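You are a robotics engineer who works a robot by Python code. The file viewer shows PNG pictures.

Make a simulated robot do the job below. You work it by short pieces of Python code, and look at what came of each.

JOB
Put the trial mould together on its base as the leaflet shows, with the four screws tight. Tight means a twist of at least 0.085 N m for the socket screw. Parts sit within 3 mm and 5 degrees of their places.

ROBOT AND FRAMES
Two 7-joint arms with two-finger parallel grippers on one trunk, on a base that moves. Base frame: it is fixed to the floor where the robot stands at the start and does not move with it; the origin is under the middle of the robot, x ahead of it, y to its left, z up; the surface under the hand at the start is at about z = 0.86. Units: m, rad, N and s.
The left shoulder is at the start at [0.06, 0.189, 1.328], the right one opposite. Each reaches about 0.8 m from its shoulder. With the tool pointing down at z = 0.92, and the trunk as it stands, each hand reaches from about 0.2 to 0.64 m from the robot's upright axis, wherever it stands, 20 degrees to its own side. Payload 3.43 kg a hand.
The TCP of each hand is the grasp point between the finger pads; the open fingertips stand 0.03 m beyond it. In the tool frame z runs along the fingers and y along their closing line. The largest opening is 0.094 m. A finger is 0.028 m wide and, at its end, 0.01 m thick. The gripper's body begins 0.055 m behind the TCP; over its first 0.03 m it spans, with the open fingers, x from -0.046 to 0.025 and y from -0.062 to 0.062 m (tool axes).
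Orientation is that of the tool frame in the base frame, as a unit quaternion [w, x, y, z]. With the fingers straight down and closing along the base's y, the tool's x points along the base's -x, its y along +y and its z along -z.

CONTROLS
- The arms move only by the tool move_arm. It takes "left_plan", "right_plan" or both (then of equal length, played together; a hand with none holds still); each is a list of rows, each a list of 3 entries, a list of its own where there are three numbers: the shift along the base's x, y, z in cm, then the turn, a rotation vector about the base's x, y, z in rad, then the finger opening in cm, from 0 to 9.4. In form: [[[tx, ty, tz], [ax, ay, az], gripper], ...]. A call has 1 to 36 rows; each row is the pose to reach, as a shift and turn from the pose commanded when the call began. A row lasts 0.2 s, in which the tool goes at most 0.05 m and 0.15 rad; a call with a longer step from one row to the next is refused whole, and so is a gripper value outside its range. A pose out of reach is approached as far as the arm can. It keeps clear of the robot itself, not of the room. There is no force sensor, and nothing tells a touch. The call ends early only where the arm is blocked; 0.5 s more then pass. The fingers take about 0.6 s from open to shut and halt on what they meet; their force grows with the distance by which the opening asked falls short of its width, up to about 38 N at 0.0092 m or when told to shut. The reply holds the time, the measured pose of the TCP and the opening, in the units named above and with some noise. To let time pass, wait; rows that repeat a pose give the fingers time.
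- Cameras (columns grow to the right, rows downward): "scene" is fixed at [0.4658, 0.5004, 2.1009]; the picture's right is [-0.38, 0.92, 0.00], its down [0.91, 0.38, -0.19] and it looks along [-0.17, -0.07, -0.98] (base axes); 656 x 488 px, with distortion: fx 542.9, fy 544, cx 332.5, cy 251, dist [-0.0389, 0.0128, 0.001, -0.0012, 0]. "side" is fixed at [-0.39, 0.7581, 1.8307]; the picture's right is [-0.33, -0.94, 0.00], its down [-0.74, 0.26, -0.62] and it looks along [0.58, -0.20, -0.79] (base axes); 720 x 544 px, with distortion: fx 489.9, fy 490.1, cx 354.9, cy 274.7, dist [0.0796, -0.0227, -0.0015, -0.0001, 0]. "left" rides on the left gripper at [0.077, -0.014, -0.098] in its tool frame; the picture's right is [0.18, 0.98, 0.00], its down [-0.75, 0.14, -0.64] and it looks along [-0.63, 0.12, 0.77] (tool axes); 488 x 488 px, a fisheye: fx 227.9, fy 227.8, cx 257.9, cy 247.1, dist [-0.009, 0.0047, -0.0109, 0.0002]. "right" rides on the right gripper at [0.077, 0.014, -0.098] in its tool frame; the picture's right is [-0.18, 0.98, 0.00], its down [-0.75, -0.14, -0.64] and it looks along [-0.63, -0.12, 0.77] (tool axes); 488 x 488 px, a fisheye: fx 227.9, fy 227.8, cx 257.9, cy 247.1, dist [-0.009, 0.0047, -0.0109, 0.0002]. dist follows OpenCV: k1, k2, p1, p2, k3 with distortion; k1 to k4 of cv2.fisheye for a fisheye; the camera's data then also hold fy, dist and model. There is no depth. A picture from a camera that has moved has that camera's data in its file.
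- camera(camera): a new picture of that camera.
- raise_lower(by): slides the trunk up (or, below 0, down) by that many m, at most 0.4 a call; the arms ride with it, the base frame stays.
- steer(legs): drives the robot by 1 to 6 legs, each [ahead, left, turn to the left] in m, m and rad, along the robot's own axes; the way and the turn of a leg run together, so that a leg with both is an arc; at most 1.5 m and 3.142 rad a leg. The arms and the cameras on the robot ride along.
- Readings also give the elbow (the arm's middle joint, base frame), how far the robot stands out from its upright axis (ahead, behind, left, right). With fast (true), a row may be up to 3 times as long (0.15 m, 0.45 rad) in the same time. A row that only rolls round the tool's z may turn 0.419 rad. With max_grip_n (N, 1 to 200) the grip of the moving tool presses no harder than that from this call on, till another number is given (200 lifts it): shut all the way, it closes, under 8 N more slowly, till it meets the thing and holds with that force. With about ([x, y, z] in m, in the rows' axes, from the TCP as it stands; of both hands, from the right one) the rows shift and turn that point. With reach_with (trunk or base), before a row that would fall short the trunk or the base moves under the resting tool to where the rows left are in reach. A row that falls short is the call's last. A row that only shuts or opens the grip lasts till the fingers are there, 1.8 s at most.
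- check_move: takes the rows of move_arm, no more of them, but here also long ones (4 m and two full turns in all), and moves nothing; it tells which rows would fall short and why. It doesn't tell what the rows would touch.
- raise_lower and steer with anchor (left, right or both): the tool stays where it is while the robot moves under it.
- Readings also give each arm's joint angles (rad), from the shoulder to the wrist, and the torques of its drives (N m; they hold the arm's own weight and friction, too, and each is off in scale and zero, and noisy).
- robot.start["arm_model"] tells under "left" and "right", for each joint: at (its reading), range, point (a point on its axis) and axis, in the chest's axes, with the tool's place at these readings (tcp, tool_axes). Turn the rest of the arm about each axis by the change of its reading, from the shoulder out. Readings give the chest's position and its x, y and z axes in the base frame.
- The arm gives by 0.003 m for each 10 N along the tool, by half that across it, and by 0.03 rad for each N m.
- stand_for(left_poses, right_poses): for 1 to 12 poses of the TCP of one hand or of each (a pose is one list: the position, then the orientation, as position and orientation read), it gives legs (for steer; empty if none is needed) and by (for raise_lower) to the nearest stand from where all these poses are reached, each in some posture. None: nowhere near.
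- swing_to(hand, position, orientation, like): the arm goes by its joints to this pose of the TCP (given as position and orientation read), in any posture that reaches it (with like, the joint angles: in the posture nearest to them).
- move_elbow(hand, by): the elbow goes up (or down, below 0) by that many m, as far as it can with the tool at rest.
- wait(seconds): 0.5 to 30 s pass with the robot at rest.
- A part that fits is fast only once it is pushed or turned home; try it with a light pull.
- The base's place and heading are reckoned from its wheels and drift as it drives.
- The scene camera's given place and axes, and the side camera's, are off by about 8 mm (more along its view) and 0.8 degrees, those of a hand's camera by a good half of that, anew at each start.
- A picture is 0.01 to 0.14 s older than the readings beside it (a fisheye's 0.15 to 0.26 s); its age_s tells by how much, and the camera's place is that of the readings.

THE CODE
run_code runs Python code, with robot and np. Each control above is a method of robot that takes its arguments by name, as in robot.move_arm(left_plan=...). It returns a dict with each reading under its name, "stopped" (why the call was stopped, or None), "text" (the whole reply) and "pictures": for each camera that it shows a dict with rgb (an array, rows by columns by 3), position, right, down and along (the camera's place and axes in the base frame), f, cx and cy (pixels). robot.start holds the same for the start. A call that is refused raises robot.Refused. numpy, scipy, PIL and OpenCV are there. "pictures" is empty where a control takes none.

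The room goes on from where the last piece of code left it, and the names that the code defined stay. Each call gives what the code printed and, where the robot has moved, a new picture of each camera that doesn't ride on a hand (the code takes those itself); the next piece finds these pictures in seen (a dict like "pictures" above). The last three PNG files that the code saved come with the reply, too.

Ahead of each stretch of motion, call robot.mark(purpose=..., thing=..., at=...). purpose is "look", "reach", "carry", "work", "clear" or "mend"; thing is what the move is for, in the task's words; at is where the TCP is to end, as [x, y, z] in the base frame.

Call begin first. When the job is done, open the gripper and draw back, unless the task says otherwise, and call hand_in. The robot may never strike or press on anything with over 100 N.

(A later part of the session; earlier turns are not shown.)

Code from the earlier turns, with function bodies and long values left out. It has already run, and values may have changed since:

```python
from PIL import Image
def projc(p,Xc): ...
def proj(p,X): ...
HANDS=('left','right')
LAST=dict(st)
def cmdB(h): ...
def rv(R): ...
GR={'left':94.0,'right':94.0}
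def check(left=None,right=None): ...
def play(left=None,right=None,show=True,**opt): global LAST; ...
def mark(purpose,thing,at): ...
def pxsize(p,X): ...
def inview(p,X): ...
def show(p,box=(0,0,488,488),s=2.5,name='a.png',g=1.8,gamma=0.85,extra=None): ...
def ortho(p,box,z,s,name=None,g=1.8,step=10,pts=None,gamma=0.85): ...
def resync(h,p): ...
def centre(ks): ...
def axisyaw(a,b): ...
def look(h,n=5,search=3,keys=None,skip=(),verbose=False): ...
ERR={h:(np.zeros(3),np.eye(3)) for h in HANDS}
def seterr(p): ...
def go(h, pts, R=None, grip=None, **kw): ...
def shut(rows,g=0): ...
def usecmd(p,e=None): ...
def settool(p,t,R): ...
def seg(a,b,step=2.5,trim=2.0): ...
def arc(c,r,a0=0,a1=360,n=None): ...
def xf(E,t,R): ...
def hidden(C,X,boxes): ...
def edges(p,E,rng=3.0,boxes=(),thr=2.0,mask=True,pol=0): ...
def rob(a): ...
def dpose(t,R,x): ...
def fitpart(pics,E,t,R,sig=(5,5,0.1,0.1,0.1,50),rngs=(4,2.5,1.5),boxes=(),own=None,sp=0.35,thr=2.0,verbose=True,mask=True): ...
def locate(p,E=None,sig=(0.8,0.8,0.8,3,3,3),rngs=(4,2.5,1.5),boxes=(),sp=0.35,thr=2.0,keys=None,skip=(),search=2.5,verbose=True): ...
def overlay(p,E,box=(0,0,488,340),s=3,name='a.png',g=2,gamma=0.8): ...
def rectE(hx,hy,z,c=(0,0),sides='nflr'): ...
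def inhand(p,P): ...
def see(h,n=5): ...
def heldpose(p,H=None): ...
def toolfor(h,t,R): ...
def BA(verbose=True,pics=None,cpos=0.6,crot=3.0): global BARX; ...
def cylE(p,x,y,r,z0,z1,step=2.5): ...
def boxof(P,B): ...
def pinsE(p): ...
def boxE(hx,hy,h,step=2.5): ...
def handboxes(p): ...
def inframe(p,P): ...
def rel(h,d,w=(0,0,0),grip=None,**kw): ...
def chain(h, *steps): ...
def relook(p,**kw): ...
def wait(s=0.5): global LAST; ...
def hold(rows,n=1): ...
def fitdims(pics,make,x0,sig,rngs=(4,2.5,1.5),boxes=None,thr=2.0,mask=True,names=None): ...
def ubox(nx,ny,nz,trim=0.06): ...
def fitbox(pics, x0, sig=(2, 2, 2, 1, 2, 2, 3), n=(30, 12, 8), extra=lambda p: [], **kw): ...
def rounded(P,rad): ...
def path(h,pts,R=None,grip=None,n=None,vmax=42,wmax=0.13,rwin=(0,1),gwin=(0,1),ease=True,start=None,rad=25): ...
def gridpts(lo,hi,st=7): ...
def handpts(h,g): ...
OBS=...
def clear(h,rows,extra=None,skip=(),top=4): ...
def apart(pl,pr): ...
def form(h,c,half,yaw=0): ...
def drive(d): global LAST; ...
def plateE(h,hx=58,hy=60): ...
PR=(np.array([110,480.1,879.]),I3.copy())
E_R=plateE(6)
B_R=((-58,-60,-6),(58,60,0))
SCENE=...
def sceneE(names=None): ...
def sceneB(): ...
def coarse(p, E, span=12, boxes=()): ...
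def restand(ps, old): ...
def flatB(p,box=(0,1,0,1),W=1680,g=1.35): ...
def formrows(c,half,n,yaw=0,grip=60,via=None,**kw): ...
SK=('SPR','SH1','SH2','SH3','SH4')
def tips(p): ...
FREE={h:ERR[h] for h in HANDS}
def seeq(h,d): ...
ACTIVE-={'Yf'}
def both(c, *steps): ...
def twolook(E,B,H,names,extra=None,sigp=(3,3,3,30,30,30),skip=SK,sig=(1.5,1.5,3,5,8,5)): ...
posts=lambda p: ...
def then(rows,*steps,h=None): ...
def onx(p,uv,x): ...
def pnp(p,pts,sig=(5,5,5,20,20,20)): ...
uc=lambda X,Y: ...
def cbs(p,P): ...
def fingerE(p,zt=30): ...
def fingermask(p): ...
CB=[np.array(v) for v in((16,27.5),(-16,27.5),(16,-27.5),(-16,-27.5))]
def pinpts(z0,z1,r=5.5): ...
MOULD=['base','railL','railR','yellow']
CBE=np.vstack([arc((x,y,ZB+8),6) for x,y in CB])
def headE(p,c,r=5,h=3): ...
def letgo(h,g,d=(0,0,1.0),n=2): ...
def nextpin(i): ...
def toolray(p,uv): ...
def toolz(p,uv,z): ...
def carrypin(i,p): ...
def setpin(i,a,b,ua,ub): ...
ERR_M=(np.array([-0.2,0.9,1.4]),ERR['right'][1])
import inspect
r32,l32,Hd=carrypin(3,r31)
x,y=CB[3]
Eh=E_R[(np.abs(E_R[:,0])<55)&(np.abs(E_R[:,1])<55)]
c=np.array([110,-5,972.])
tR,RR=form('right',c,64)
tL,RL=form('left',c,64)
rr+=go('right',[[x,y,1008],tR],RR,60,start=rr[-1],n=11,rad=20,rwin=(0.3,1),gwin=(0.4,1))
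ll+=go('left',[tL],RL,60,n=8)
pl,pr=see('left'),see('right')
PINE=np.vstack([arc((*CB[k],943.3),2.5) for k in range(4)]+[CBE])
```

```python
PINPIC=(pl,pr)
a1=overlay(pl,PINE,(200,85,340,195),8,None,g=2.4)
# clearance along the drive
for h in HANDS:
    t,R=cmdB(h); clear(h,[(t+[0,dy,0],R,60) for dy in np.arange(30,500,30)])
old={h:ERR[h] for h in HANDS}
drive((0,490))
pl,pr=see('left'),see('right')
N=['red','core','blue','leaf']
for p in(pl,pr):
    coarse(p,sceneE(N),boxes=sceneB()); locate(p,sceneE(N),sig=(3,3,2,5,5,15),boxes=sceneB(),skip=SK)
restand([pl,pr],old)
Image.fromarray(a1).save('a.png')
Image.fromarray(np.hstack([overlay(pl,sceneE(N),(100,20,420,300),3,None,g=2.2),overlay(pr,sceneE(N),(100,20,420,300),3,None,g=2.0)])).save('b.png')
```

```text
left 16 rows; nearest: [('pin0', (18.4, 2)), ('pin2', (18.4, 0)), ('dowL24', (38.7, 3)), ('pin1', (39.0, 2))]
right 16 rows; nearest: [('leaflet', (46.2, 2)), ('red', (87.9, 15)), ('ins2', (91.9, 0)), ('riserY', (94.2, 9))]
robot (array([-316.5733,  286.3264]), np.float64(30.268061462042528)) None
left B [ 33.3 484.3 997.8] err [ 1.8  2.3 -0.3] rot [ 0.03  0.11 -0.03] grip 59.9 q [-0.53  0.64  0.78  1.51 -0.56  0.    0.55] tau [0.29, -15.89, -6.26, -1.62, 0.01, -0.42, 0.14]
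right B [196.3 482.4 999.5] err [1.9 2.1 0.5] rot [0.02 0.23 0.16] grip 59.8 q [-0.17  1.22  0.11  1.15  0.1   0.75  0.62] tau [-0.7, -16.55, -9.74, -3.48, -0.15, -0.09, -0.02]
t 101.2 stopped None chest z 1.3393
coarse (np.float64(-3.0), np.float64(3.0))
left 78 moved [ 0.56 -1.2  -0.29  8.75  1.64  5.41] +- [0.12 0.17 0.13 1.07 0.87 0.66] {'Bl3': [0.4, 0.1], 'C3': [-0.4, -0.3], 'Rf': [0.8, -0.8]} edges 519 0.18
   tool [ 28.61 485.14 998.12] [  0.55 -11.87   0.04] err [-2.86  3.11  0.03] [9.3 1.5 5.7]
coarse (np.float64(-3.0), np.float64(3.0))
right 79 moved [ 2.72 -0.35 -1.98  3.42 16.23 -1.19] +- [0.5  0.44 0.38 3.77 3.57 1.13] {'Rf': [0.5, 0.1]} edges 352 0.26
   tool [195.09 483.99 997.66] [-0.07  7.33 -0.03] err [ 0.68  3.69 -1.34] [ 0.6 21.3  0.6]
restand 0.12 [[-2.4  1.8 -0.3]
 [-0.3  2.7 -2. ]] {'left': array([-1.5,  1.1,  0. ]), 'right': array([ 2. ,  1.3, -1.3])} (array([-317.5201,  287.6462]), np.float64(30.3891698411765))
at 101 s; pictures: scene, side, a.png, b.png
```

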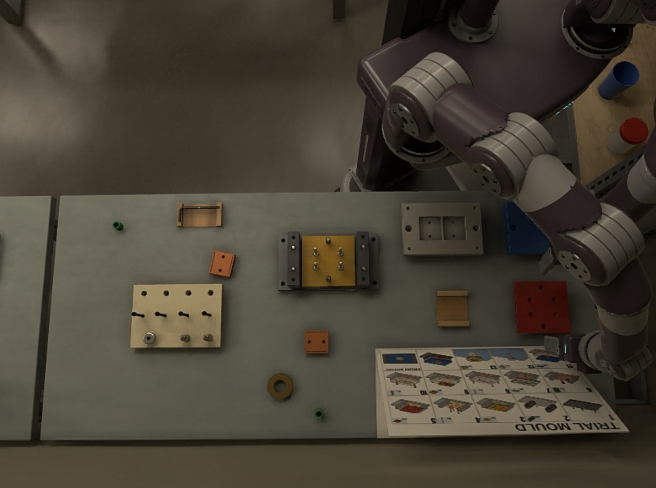

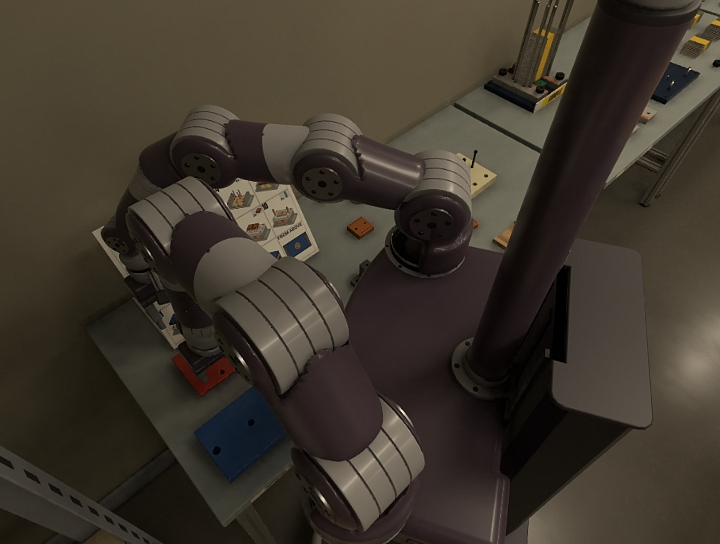

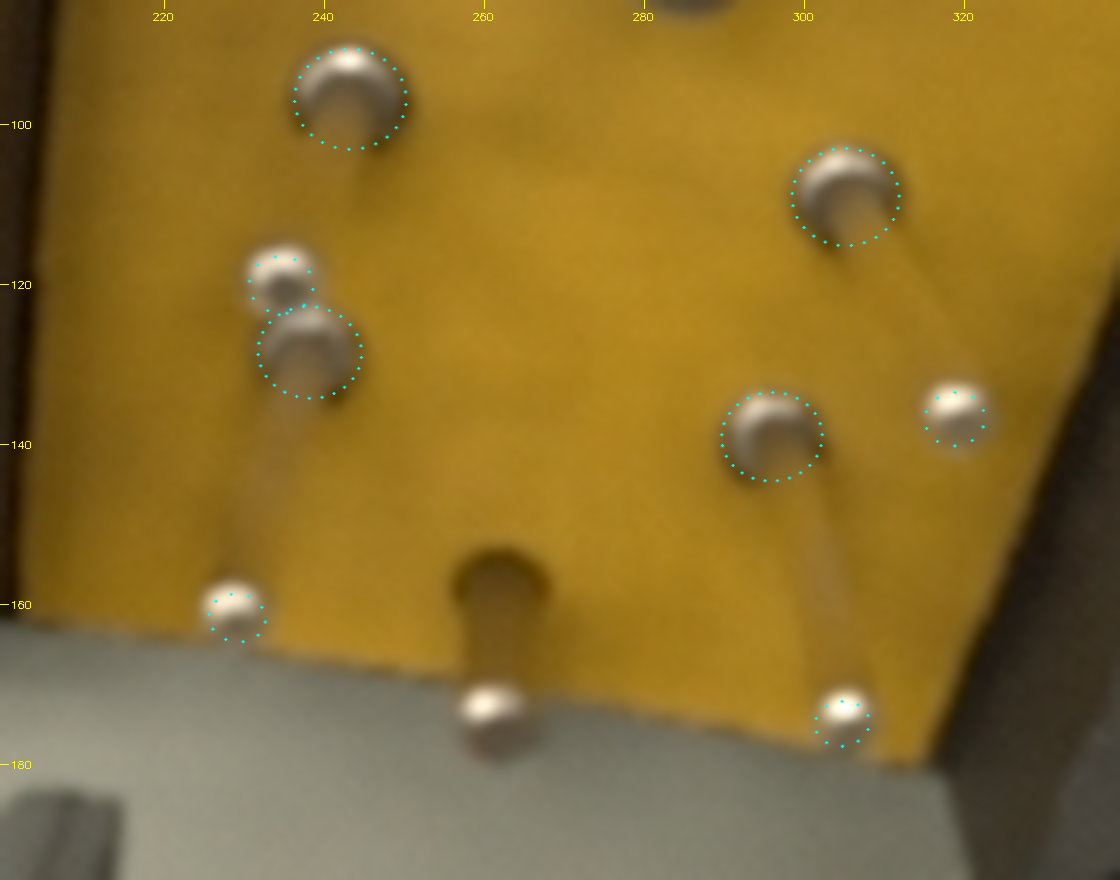

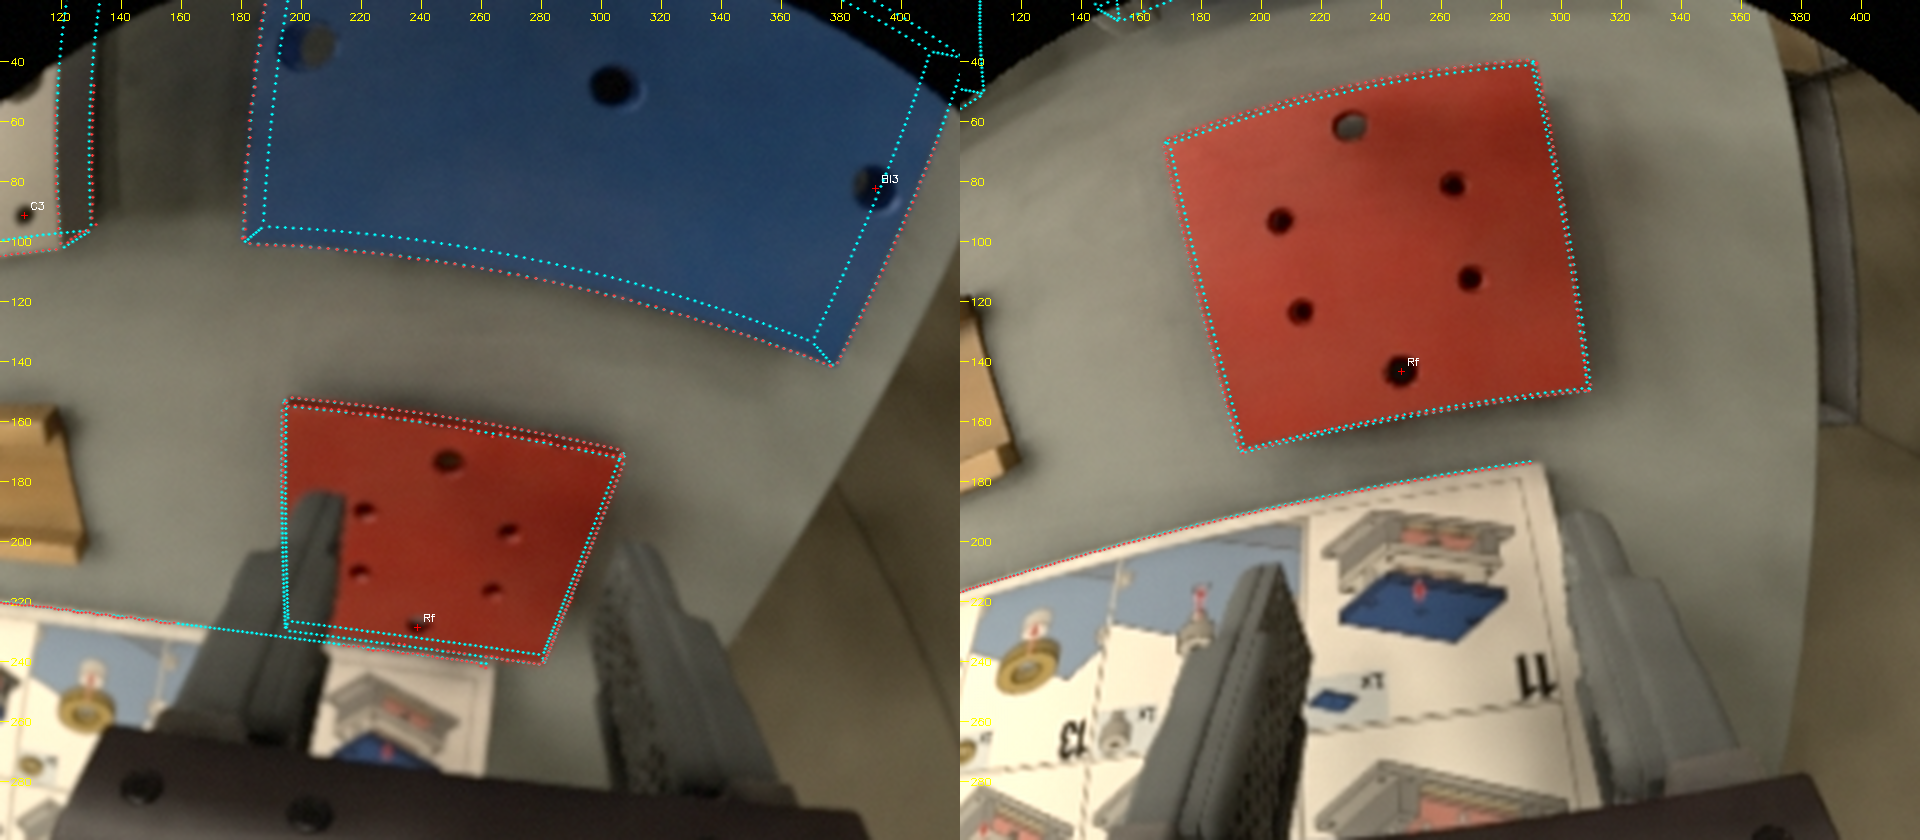

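```python
for p in(pl,pr):
    ERR[p['cam']]=old[p['cam']]; usecmd(p); locate(p,sceneE(N),sig=(3,3,1,3,3,4),boxes=sceneB(),skip=SK+('Rf','Bl3'))
HR_=[(110+a,480.1+b,3.9) for a in(-16,16) for b in(-27.5,27.5)]+[(110+a,480.1,5.6) for a in(-43,43)]+[(110+a,480.1+b) for a in(-58,58) for b in np.linspace(-60,60,7)]+[(110+a,480.1+b) for b in(-60,60) for a in np.linspace(-58,58,7)]
Image.fromarray(np.hstack([ortho(p,(40,205,410,550),879,6,pts=HR_,g=2.0) for p in(pl,pr)])).save('a.png')
```

```text
left 78 moved [-1.1  -0.27 -0.33  8.28  1.24  2.82] +- [0.12 0.17 0.13 1.08 0.86 0.71] {'C3': [-0.3, -0.3]} edges 519 0.2
   tool [ 28.59 485.12 998.08] [  0.52 -11.89   0.02] err [-1.51  1.04 -0.  ] [8.8 1.1 3.1]
right 79 moved [-0.46  0.26 -1.26  1.94  6.06 -4.  ] +- [0.39 0.32 0.31 2.62 2.62 0.89] {} edges 352 0.27
   tool [193.55 483.99 998.38] [-0.16  6.74 -0.08] err [ 0.5   1.3  -0.62] [-0.9 11.1 -2.3]
at 101 s; pictures: a.png
```

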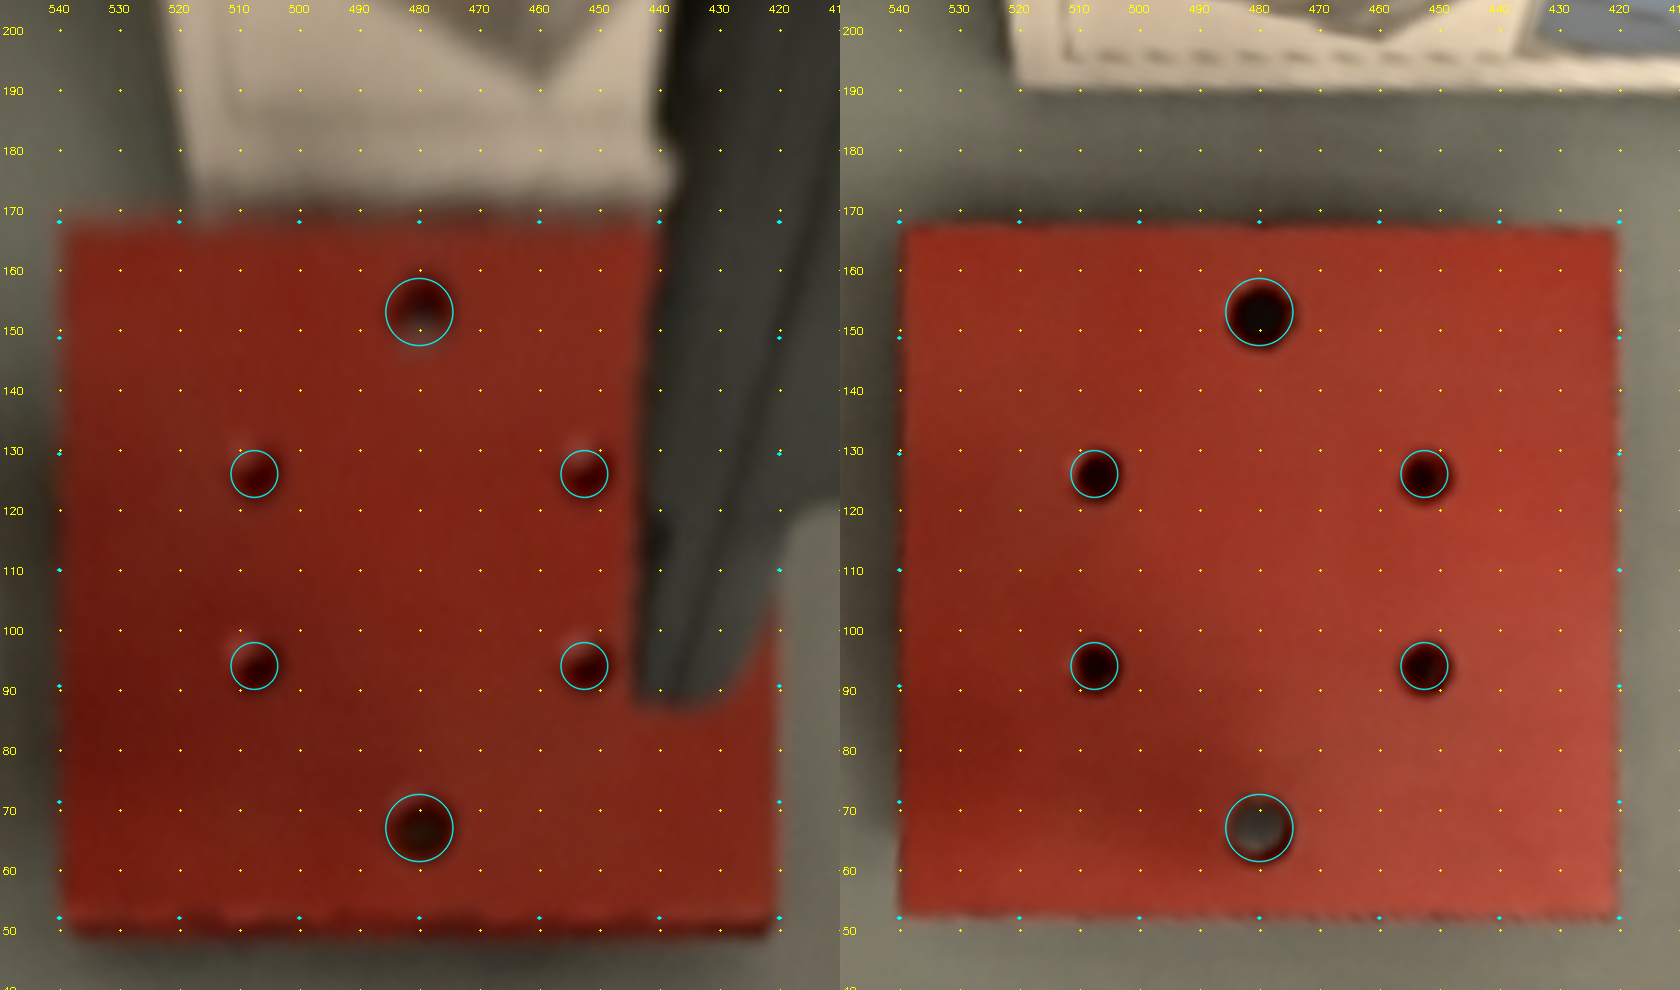

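```python
E_RH=np.vstack([arc((a,b,0),4.1,n=14) for a in(-16,16) for b in(-27.5,27.5)]+[arc((a,0,0),5.7,n=18) for a in(-43,43)])
c=np.array([110,480.1,875.0])
F=formrows(c,{'left':61.5,'right':60.8},8,via=[c+[0,0,30]])
for h in HANDS: clear(h,F[h])
apart(F['left'],F['right']); check(F['left'],F['right'])
```

```text
left 8 rows; nearest: [('red', (2.3, 6)), ('table', (6.8, 7)), ('blue', (23.8, 7)), ('core', (88.4, 7))]
right 8 rows; nearest: [('red', (2.0, 6)), ('leaflet', (2.2, 7)), ('table', (9.6, 7)), ('riserY', (118.4, 7))]
hands apart 35.8 7
every row is in reach
at 101 s; pictures: scene, side
```

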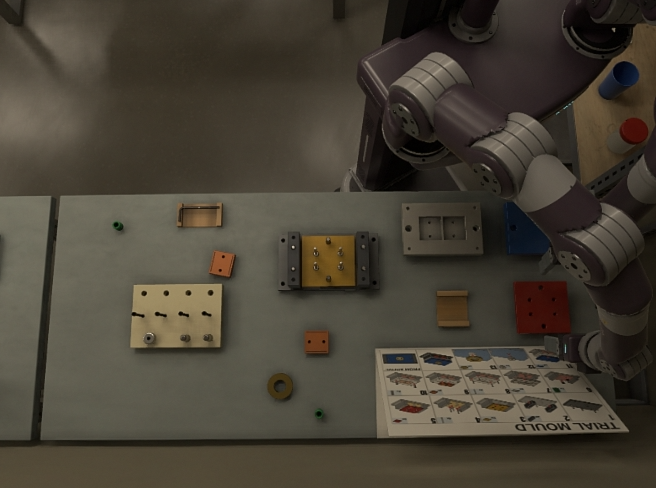

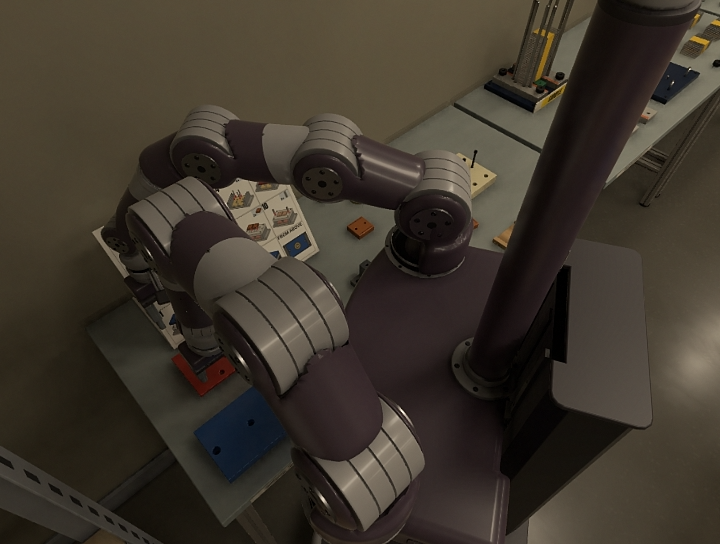

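```python
mark('reach','red plate',form('right',c,60.8)[0])
play(left=hold(F['left']),right=hold(F['right']))
pl,pr=see('left'),see('right')
for p in(pl,pr):
    locate(p,np.vstack([sceneE(N),xf(E_RH,*PR)]),sig=(2,2,2,4,4,4),boxes=sceneB(),skip=SK+('Rf','Bl3')); print('   tips',tips(p).round(2))
Image.fromarray(np.hstack([overlay(p,np.vstack([sceneE(N),xf(E_RH,*PR)]),(100,20,420,320),3,None,g=2.2) for p in(pl,pr)])).save('a.png')
```

```text
left B [ 31.9 480.5 900.6] err [ 1.6  1.4 -0.9] rot [ 0.11 -0.16  0.11] grip 59.9 q [-0.54  0.84  1.06  1.03 -0.54 -0.01  0.55] tau [0.59, -16.36, -5.41, -1.62, -0.03, -0.39, 0.11]
right B [188.4 479.4 905. ] err [1.3 0.6 1. ] rot [0.08 0.35 0.08] grip 59.8 q [-0.18  1.48  0.12  0.96  0.1   0.66  0.61] tau [-0.6, -16.04, -9.36, -3.18, -0.09, -0.12, -0.08]
t 103.2 stopped None chest z 1.3398
left 80 moved [-0.04  1.17 -1.19  0.94 -0.6   3.52] +- [0.08 0.12 0.09 1.24 1.28 1.04] {} edges 289 0.2
   tool [ 28.82 481.27 900.3 ] [  0.07 -12.03   0.2 ] err [-1.56  2.21 -1.2 ] [9.7 0.5 6.7]
   tips [ 48.47 481.36 873.82]
right 81 moved [-0.1  -0.23 -0.49 -2.33 16.3  -3.79] +- [0.13 0.08 0.22 1.92 2.45 1.02] {} edges 383 0.32
   tool [187.46 479.87 902.92] [-0.12  6.93 -0.22] err [ 0.39  1.07 -1.11] [-3.2 27.4 -6. ]
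   tips [170.23 479.87 874.79]
at 103 s; pictures: scene, side, a.png
```

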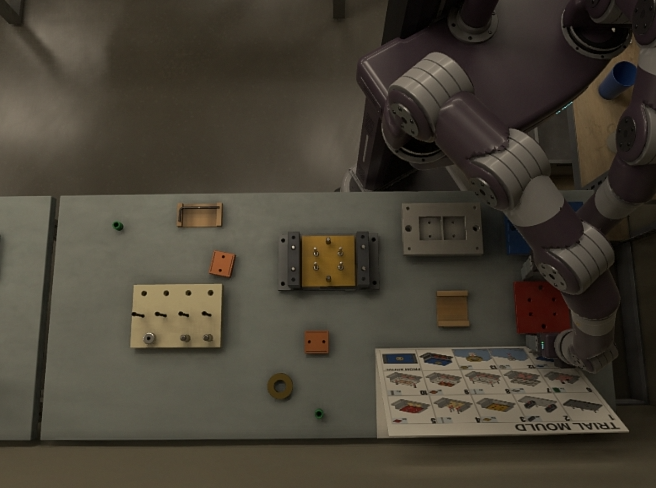

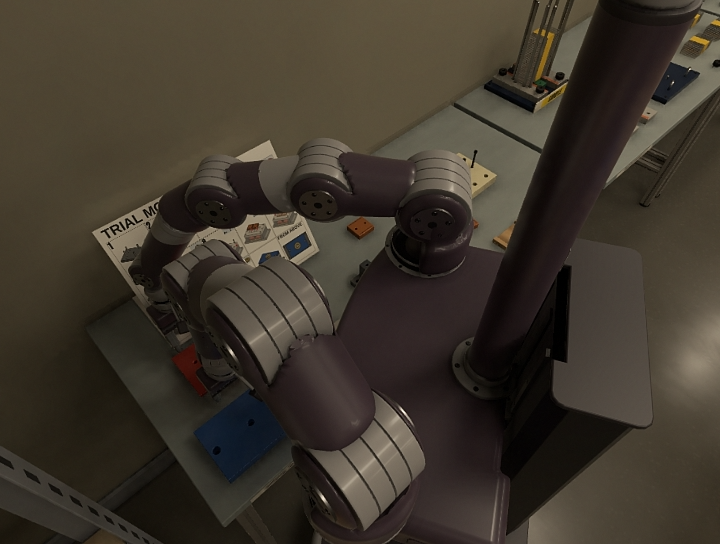

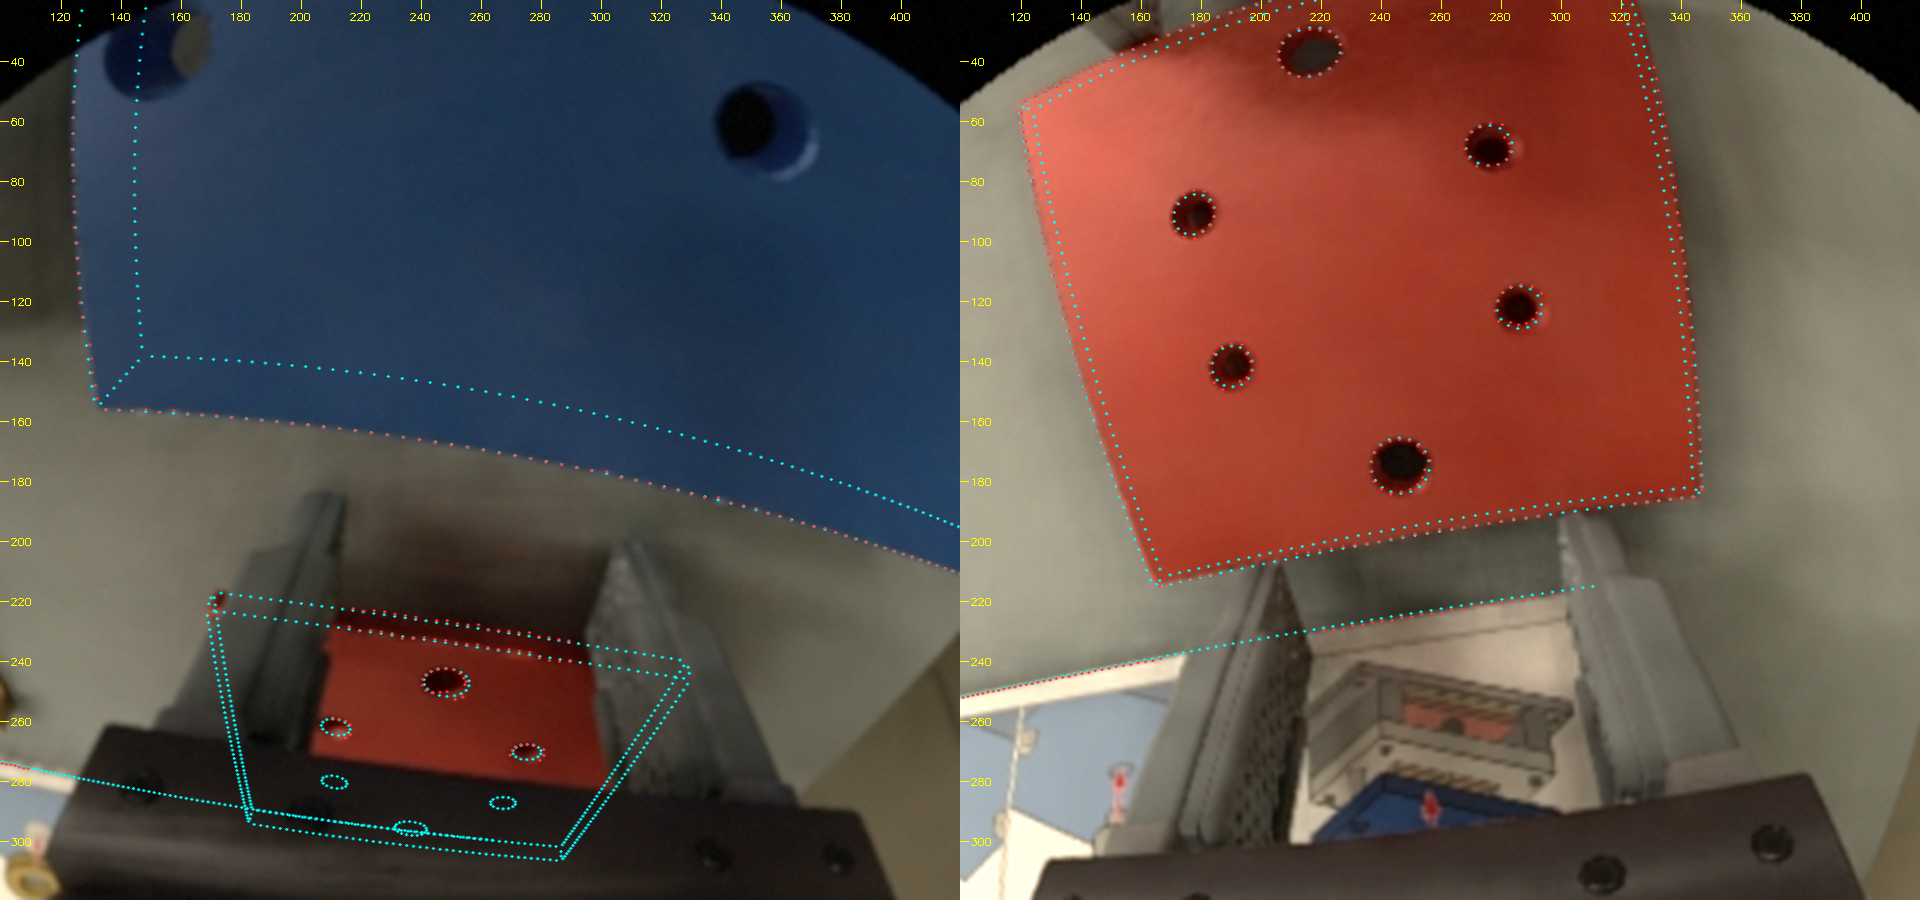

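```python
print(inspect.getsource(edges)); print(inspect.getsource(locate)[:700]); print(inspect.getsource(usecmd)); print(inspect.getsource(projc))
r81=pr; l80=pl
def resid(p,E,rng=2.5,boxes=()):
    ok,q,nr=edges(p,E,rng,boxes,2.0); return E[ok],((q[ok]-proj(p,E[ok,:3]))*nr[ok]).sum(1),q[ok],nr[ok]
import copy
for ch in (None,0,1,2):
    p=dict(r81); p['img']=r81['img'] if ch is None else np.repeat(r81['img'][...,ch:ch+1],3,2)
    for k in [k for k in p if k.startswith('_')]: del p[k]
    print(ch); P=fitpart([p],np.vstack([rectE(58,60,0),E_RH]),*PR,sig=(3,3,3,40,40,40))
```

```text
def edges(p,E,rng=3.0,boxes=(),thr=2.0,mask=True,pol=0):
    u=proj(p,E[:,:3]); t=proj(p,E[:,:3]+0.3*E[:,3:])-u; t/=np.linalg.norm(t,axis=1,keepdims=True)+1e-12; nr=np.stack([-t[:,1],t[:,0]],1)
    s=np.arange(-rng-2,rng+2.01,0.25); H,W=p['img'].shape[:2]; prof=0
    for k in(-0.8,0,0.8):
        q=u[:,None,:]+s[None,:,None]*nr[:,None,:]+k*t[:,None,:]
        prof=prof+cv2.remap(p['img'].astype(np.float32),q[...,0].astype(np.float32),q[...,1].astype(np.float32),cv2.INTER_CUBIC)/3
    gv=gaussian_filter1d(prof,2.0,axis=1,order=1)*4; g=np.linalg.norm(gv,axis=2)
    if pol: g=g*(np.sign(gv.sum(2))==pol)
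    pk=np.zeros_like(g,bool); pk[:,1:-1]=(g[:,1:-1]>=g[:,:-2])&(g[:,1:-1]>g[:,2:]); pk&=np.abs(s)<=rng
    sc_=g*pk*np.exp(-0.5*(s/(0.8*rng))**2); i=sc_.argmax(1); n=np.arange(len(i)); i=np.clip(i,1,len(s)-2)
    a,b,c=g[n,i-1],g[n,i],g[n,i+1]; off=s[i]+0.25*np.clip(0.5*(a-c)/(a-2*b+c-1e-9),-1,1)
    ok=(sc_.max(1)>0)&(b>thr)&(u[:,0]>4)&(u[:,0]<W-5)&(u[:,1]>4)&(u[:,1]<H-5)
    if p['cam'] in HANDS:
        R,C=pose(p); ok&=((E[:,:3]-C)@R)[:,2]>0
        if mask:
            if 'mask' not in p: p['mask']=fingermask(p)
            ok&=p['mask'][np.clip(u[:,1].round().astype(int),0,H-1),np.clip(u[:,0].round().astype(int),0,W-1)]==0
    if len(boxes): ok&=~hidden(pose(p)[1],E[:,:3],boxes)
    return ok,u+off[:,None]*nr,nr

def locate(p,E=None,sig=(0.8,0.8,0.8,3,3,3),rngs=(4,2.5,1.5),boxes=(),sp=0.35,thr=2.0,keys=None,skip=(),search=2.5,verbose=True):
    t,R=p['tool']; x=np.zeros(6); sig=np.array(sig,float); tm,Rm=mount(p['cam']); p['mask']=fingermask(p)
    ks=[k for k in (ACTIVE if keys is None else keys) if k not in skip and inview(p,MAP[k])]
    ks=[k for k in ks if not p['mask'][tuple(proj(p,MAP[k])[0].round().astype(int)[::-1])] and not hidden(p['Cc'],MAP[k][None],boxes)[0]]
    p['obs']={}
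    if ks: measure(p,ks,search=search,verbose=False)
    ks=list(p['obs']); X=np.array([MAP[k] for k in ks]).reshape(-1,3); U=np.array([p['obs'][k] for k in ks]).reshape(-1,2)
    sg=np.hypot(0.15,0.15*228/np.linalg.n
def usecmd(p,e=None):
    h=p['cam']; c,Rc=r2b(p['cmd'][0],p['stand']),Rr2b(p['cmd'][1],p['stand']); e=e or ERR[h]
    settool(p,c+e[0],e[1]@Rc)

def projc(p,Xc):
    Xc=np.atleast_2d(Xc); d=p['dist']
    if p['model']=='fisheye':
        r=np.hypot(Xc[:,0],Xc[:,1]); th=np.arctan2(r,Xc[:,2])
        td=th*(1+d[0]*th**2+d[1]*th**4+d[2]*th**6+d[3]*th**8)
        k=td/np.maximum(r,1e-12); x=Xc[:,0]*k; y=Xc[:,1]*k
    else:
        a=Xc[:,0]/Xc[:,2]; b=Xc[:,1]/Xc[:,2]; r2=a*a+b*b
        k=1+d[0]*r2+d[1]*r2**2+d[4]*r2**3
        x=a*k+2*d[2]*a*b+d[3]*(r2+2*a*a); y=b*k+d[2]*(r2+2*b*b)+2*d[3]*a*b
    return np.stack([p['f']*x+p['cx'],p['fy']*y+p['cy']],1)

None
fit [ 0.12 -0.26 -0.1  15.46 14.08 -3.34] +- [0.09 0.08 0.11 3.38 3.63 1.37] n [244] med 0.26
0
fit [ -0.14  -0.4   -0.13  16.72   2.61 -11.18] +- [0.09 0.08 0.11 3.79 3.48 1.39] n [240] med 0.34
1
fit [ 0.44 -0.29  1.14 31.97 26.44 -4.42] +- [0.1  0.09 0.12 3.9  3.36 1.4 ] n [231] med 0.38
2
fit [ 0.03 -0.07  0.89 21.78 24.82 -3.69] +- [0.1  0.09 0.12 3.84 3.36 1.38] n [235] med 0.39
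at 103 s; pictures: none, as the robot has not moved
```

```python
ERR['right']=(ERR['right'][0],old['right'][1]); ERR['left']=(ERR['left'][0],old['left'][1])
for p in(l80,r81):
    usecmd(p); locate(p,np.vstack([sceneE(N),xf(E_RH,*PR)]),sig=(2,2,2,1.5,1.5,2),boxes=sceneB(),skip=SK+('Rf','Bl3')); print('   tips',tips(p).round(2))
FREE={h:ERR[h] for h in HANDS}
dl=52-tips(l80)[0]; dr=168-tips(r81)[0]
ll=chain('left',((dl,480.1-tips(l80)[1],874.9-tips(l80)[2]),(0,0,0),60,1),((7.5,0,0),(0,0,0),60,3))
rr=chain('right',((dr,480.1-tips(r81)[1],874.9-tips(r81)[2]),(0,0,0),60,1),((-7.5,0,0),(0,0,0),60,3))
mark('reach','red plate',rr[-1][0]); t0={h:np.array(LAST[h+'_joint torques']) for h in HANDS}
play(left=hold(ll),right=hold(rr))
for h in HANDS: print(h,(np.array(LAST[h+'_joint torques'])-t0[h]).round(2))
pl,pr=see('left'),see('right')
for p,s_ in((pl,-7.5),(pr,7.5)):
    settool(p,p['tool'][0]+[s_,0,0],p['tool'][1])
    locate(p,np.vstack([sceneE(N),xf(E_RH,*PR)]),sig=(3,2,2,4,8,4),boxes=sceneB(),skip=SK+('Rf','Bl3')); print('   tips',tips(p).round(2))
Image.fromarray(np.hstack([overlay(p,np.vstack([sceneE(N),xf(E_RH,*PR)]),(100,20,420,320),3,None,g=2.2) for p in(pl,pr)])).save('a.png')
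```

```text
left 80 moved [-0.    0.14 -0.06  5.21  3.06  2.93] +- [0.08 0.11 0.09 0.88 0.93 0.92] {} edges 291 0.25
   tool [ 28.82 481.4  900.25] [ -0.17 -11.9    0.03] err [-1.56  2.34 -1.25] [5.7 2.9 3.2]
   tips [ 48.41 481.32 873.71]
right 81 moved [-1.15 -0.29  1.51  1.75  1.89 -8.58] +- [0.1  0.07 0.14 1.2  1.38 0.72] {} edges 364 0.39
   tool [186.31 479.58 904.43] [ 0.    5.76 -0.26] err [-0.75  0.77  0.4 ] [-1.1  6.9 -6.8]
   tips [169.67 479.65 875.96]
left B [ 35.9 479.2 901.5] err [-5.5  1.4 -1.2] rot [0.37 1.19 0.22] grip 59.9 q [-0.54  0.91  0.93  1.12 -0.54  0.    0.56] tau [-0.36, -26.06, -11.84, -6.62, -0.07, -4.17, 0.02]
right B [186.  482.7 906. ] err [8.1 3.4 3. ] rot [ 0.5  -1.03  0.06] grip 59.8 q [-0.19  1.45  0.14  0.99  0.1   0.62  0.63] tau [-5.7, -11.2, -3.34, 1.62, 0.96, 2.64, 0.02]
t 104.4 stopped None chest z 1.3399
left [-0.95 -9.7  -6.43 -5.   -0.04 -3.78 -0.09]
right [-5.1   4.84  6.02  4.8   1.05  2.76  0.1 ]
left 82 moved [-0.3   0.17 -2.35  1.3  18.37  2.49] +- [0.08 0.11 0.09 1.22 1.24 1.04] {} edges 291 0.15
   tool [ 32.11 480.35 899.08] [ -0.09 -10.84   0.16] err [-9.36  2.52 -3.6 ] [ 7.  21.2  5.7]
   tips [ 51.21 480.36 872.2 ]
right 83 moved [-0.24  3.27  0.49 -0.31 -0.45 -1.88] +- [0.12 0.07 0.16 1.81 2.08 0.97] {} edges 391 0.16
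   tool [184.4  483.3  903.86] [-0.01  5.74 -0.37] err [6.51 4.04 0.9 ] [-1.4  6.5 -8.7]
   tips [167.77 483.39 875.38]
at 104 s; pictures: scene, side, a.png
```

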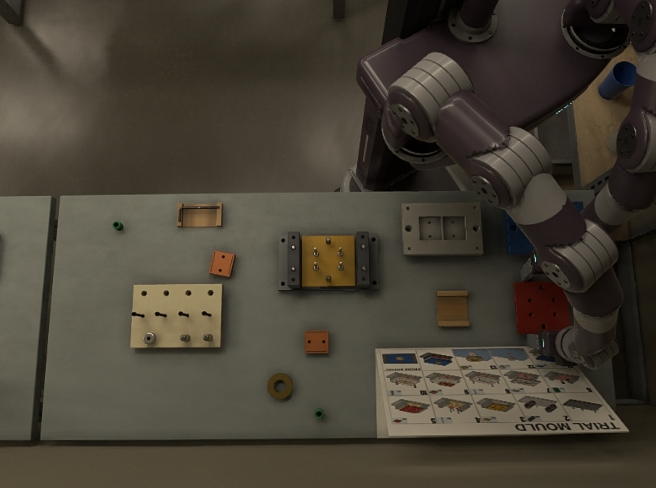

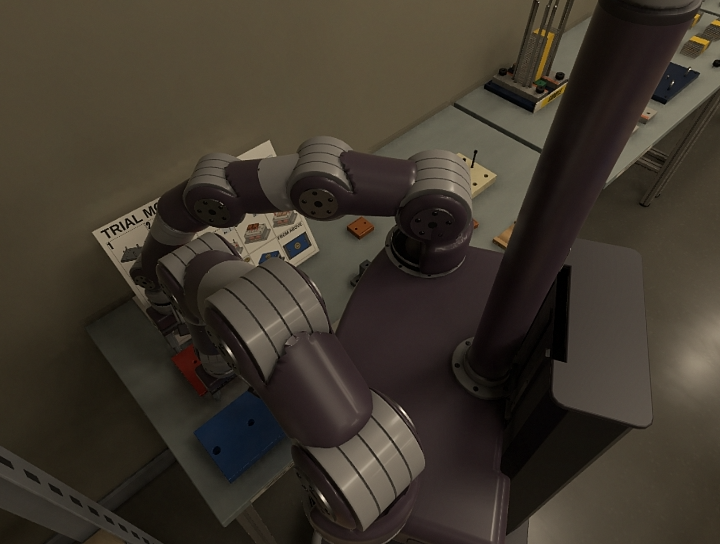

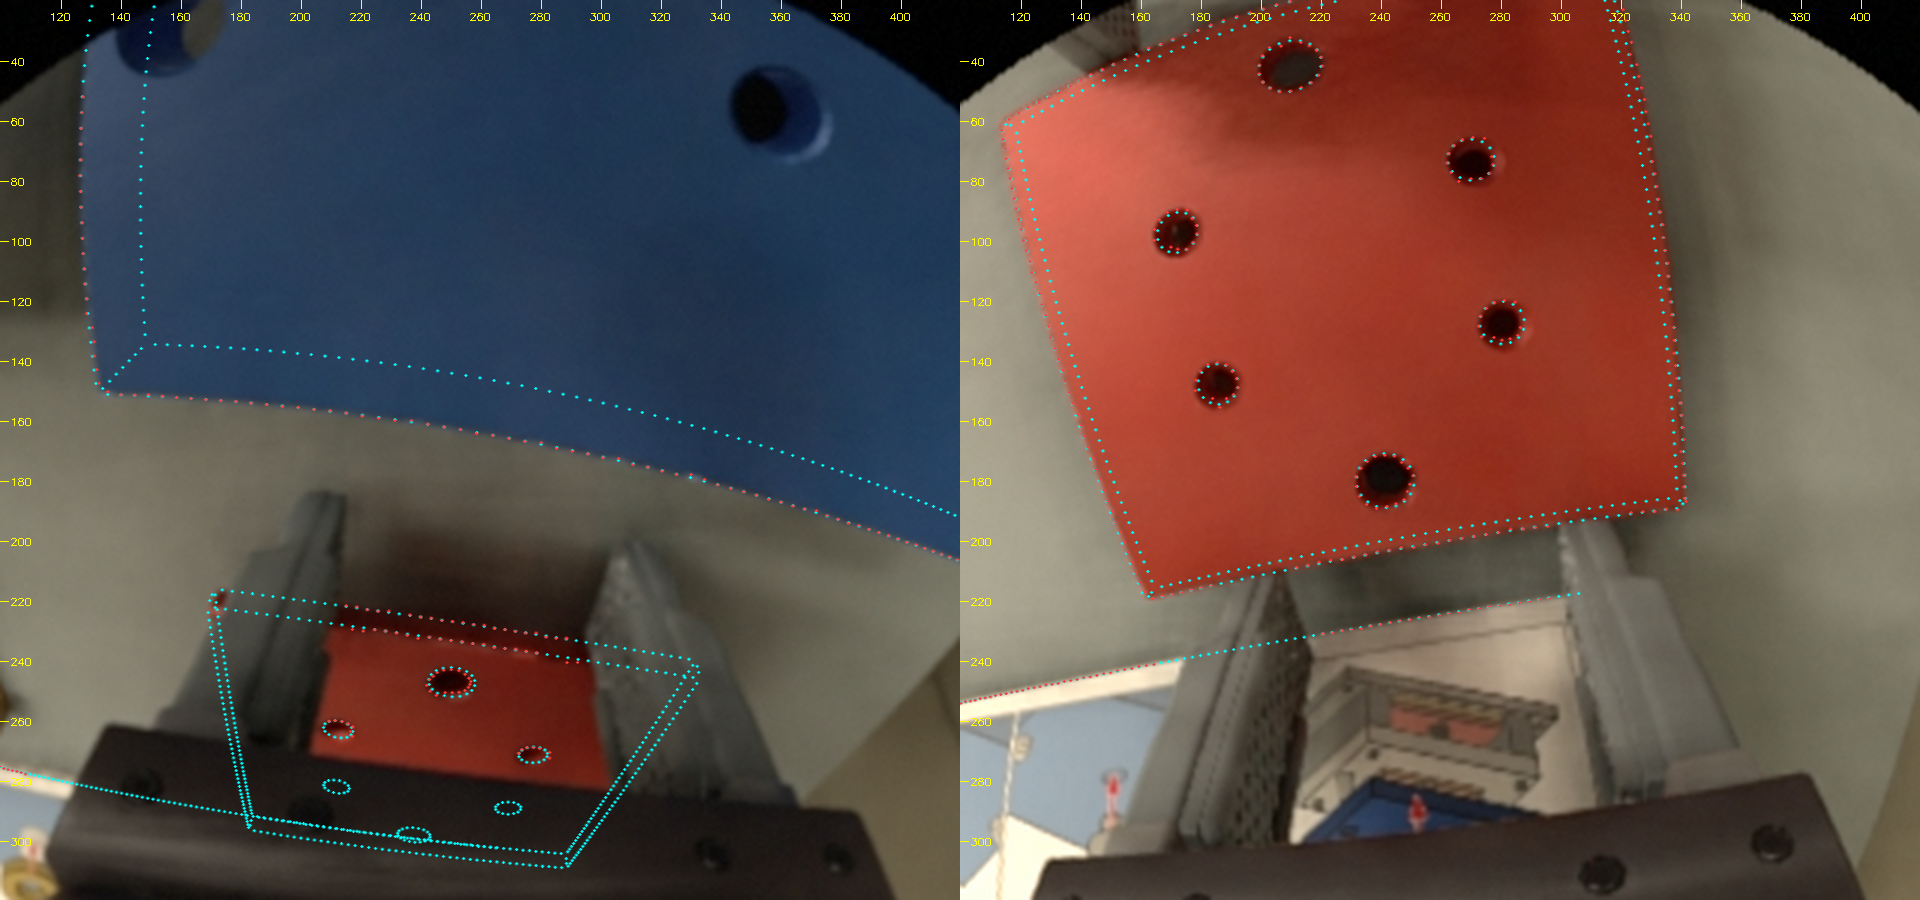

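```python
l82,r83=pl,pr
# right hand's true turn under load from its readings
HELD={'left':inhand(l82,PR),'right':inhand(r83,PR)}; HR0=dict(HELD)
del OBS['red']; SCENE_RED=SCENE.pop('red'); ACTIVE=[k for k in ACTIVE if k!='Rf' and not k.startswith('R')] if False else ACTIVE
print([k for k in ACTIVE])
ll=rel('left',[(0,0,45),(-110,0,40)],n=9,rad=30); rr=rel('right',[(0,0,45),(-110,0,40)],n=9,rad=30)
clear('left',ll); clear('right',rr); check(ll,rr)
```

```text
['SH2', 'Bl2', 'C4', 'Bl1', 'SH3', 'C3', 'BH3', 'I2b', 'Rf', 'BH1', 'SH4', 'BH2', 'SH1', 'I1b', 'C2', 'Bl3', 'I2a', 'C1', 'BH4', 'I1a']
left 9 rows; nearest: [('table', (5.4, 0)), ('blue', (21.3, 3)), ('core', (89.4, 0)), ('riserY', (118.3, 0))]
right 9 rows; nearest: [('leaflet', (5.2, 0)), ('table', (11.1, 0)), ('blue', (91.8, 8)), ('riserY', (121.8, 0))]
every row is in reach
at 104 s; pictures: scene, side
```

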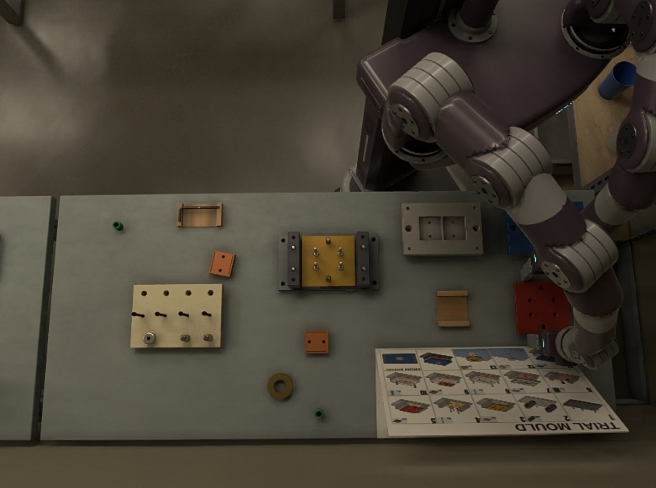

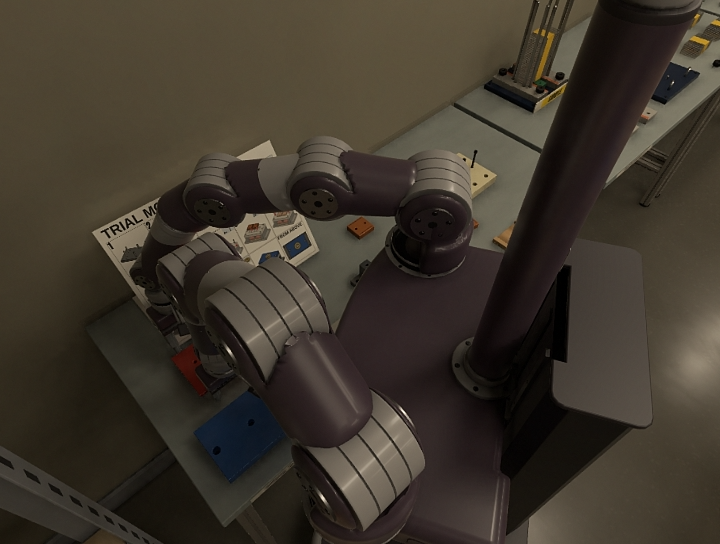

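```python
ACTIVE=[k for k in ACTIVE if k!='Rf']
mark('carry','red plate',[75,0,990])
play(left=hold(ll),right=hold(rr))
E_RF=np.vstack([E_R,E_RH])
pl,pr=see('left'),see('right')
for p in(pl,pr):
    P=fitpart([p],E_RF,*heldpose(p),sig=(3,3,3,20,20,20),own=B_R); H=inhand(p,P); print(p['cam'],'slip',(H[0]-HELD[p['cam']][0]).round(2),(1000*rv(H[1]@HELD[p['cam']][1].T)).round(1))
Image.fromarray(np.hstack([overlay(p,xf(E_RF,*heldpose(p)),(100,20,420,320),3,None,g=2.2) for p in(pl,pr)])).save('a.png')
```

```text
left B [-66.4 479.9 988.3] err [2.1 2.  0.6] rot [ 0.09 -0.16  0.22] grip 59.9 q [-0.55  0.03  1.64  1.26 -0.5  -0.    0.51] tau [0.19, -8.57, -6.22, -1.37, 0.01, -0.29, 0.17]
right B [ 70.  479.2 988.9] err [ 2.1 -0.1  0.9] rot [ 0.28  0.19 -0.04] grip 59.8 q [-0.36  0.96  0.34  1.52  0.2   0.39  0.7 ] tau [-0.7, -14.11, -8.37, -2.13, -0.07, 0.03, -0.06]
t 106.5 stopped None chest z 1.3395
fit [  1.3   -0.56   0.81   1.4  -14.52   0.62] +- [ 1.84  0.68  1.46 13.26 16.56 14.02] n [43] med 0.35
left slip [-1.42 -0.57 -0.55] [ -1.4 -14.5  -0.3]
fit [ 0.62  1.41  1.56 -2.78 15.4  25.06] +- [ 0.28  0.28  0.52 10.69 12.13  4.39] n [41] med 0.2
right slip [-0.45  1.41 -1.62] [  5.4  15.4 -24.7]
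at 107 s; pictures: scene, side, a.png
```

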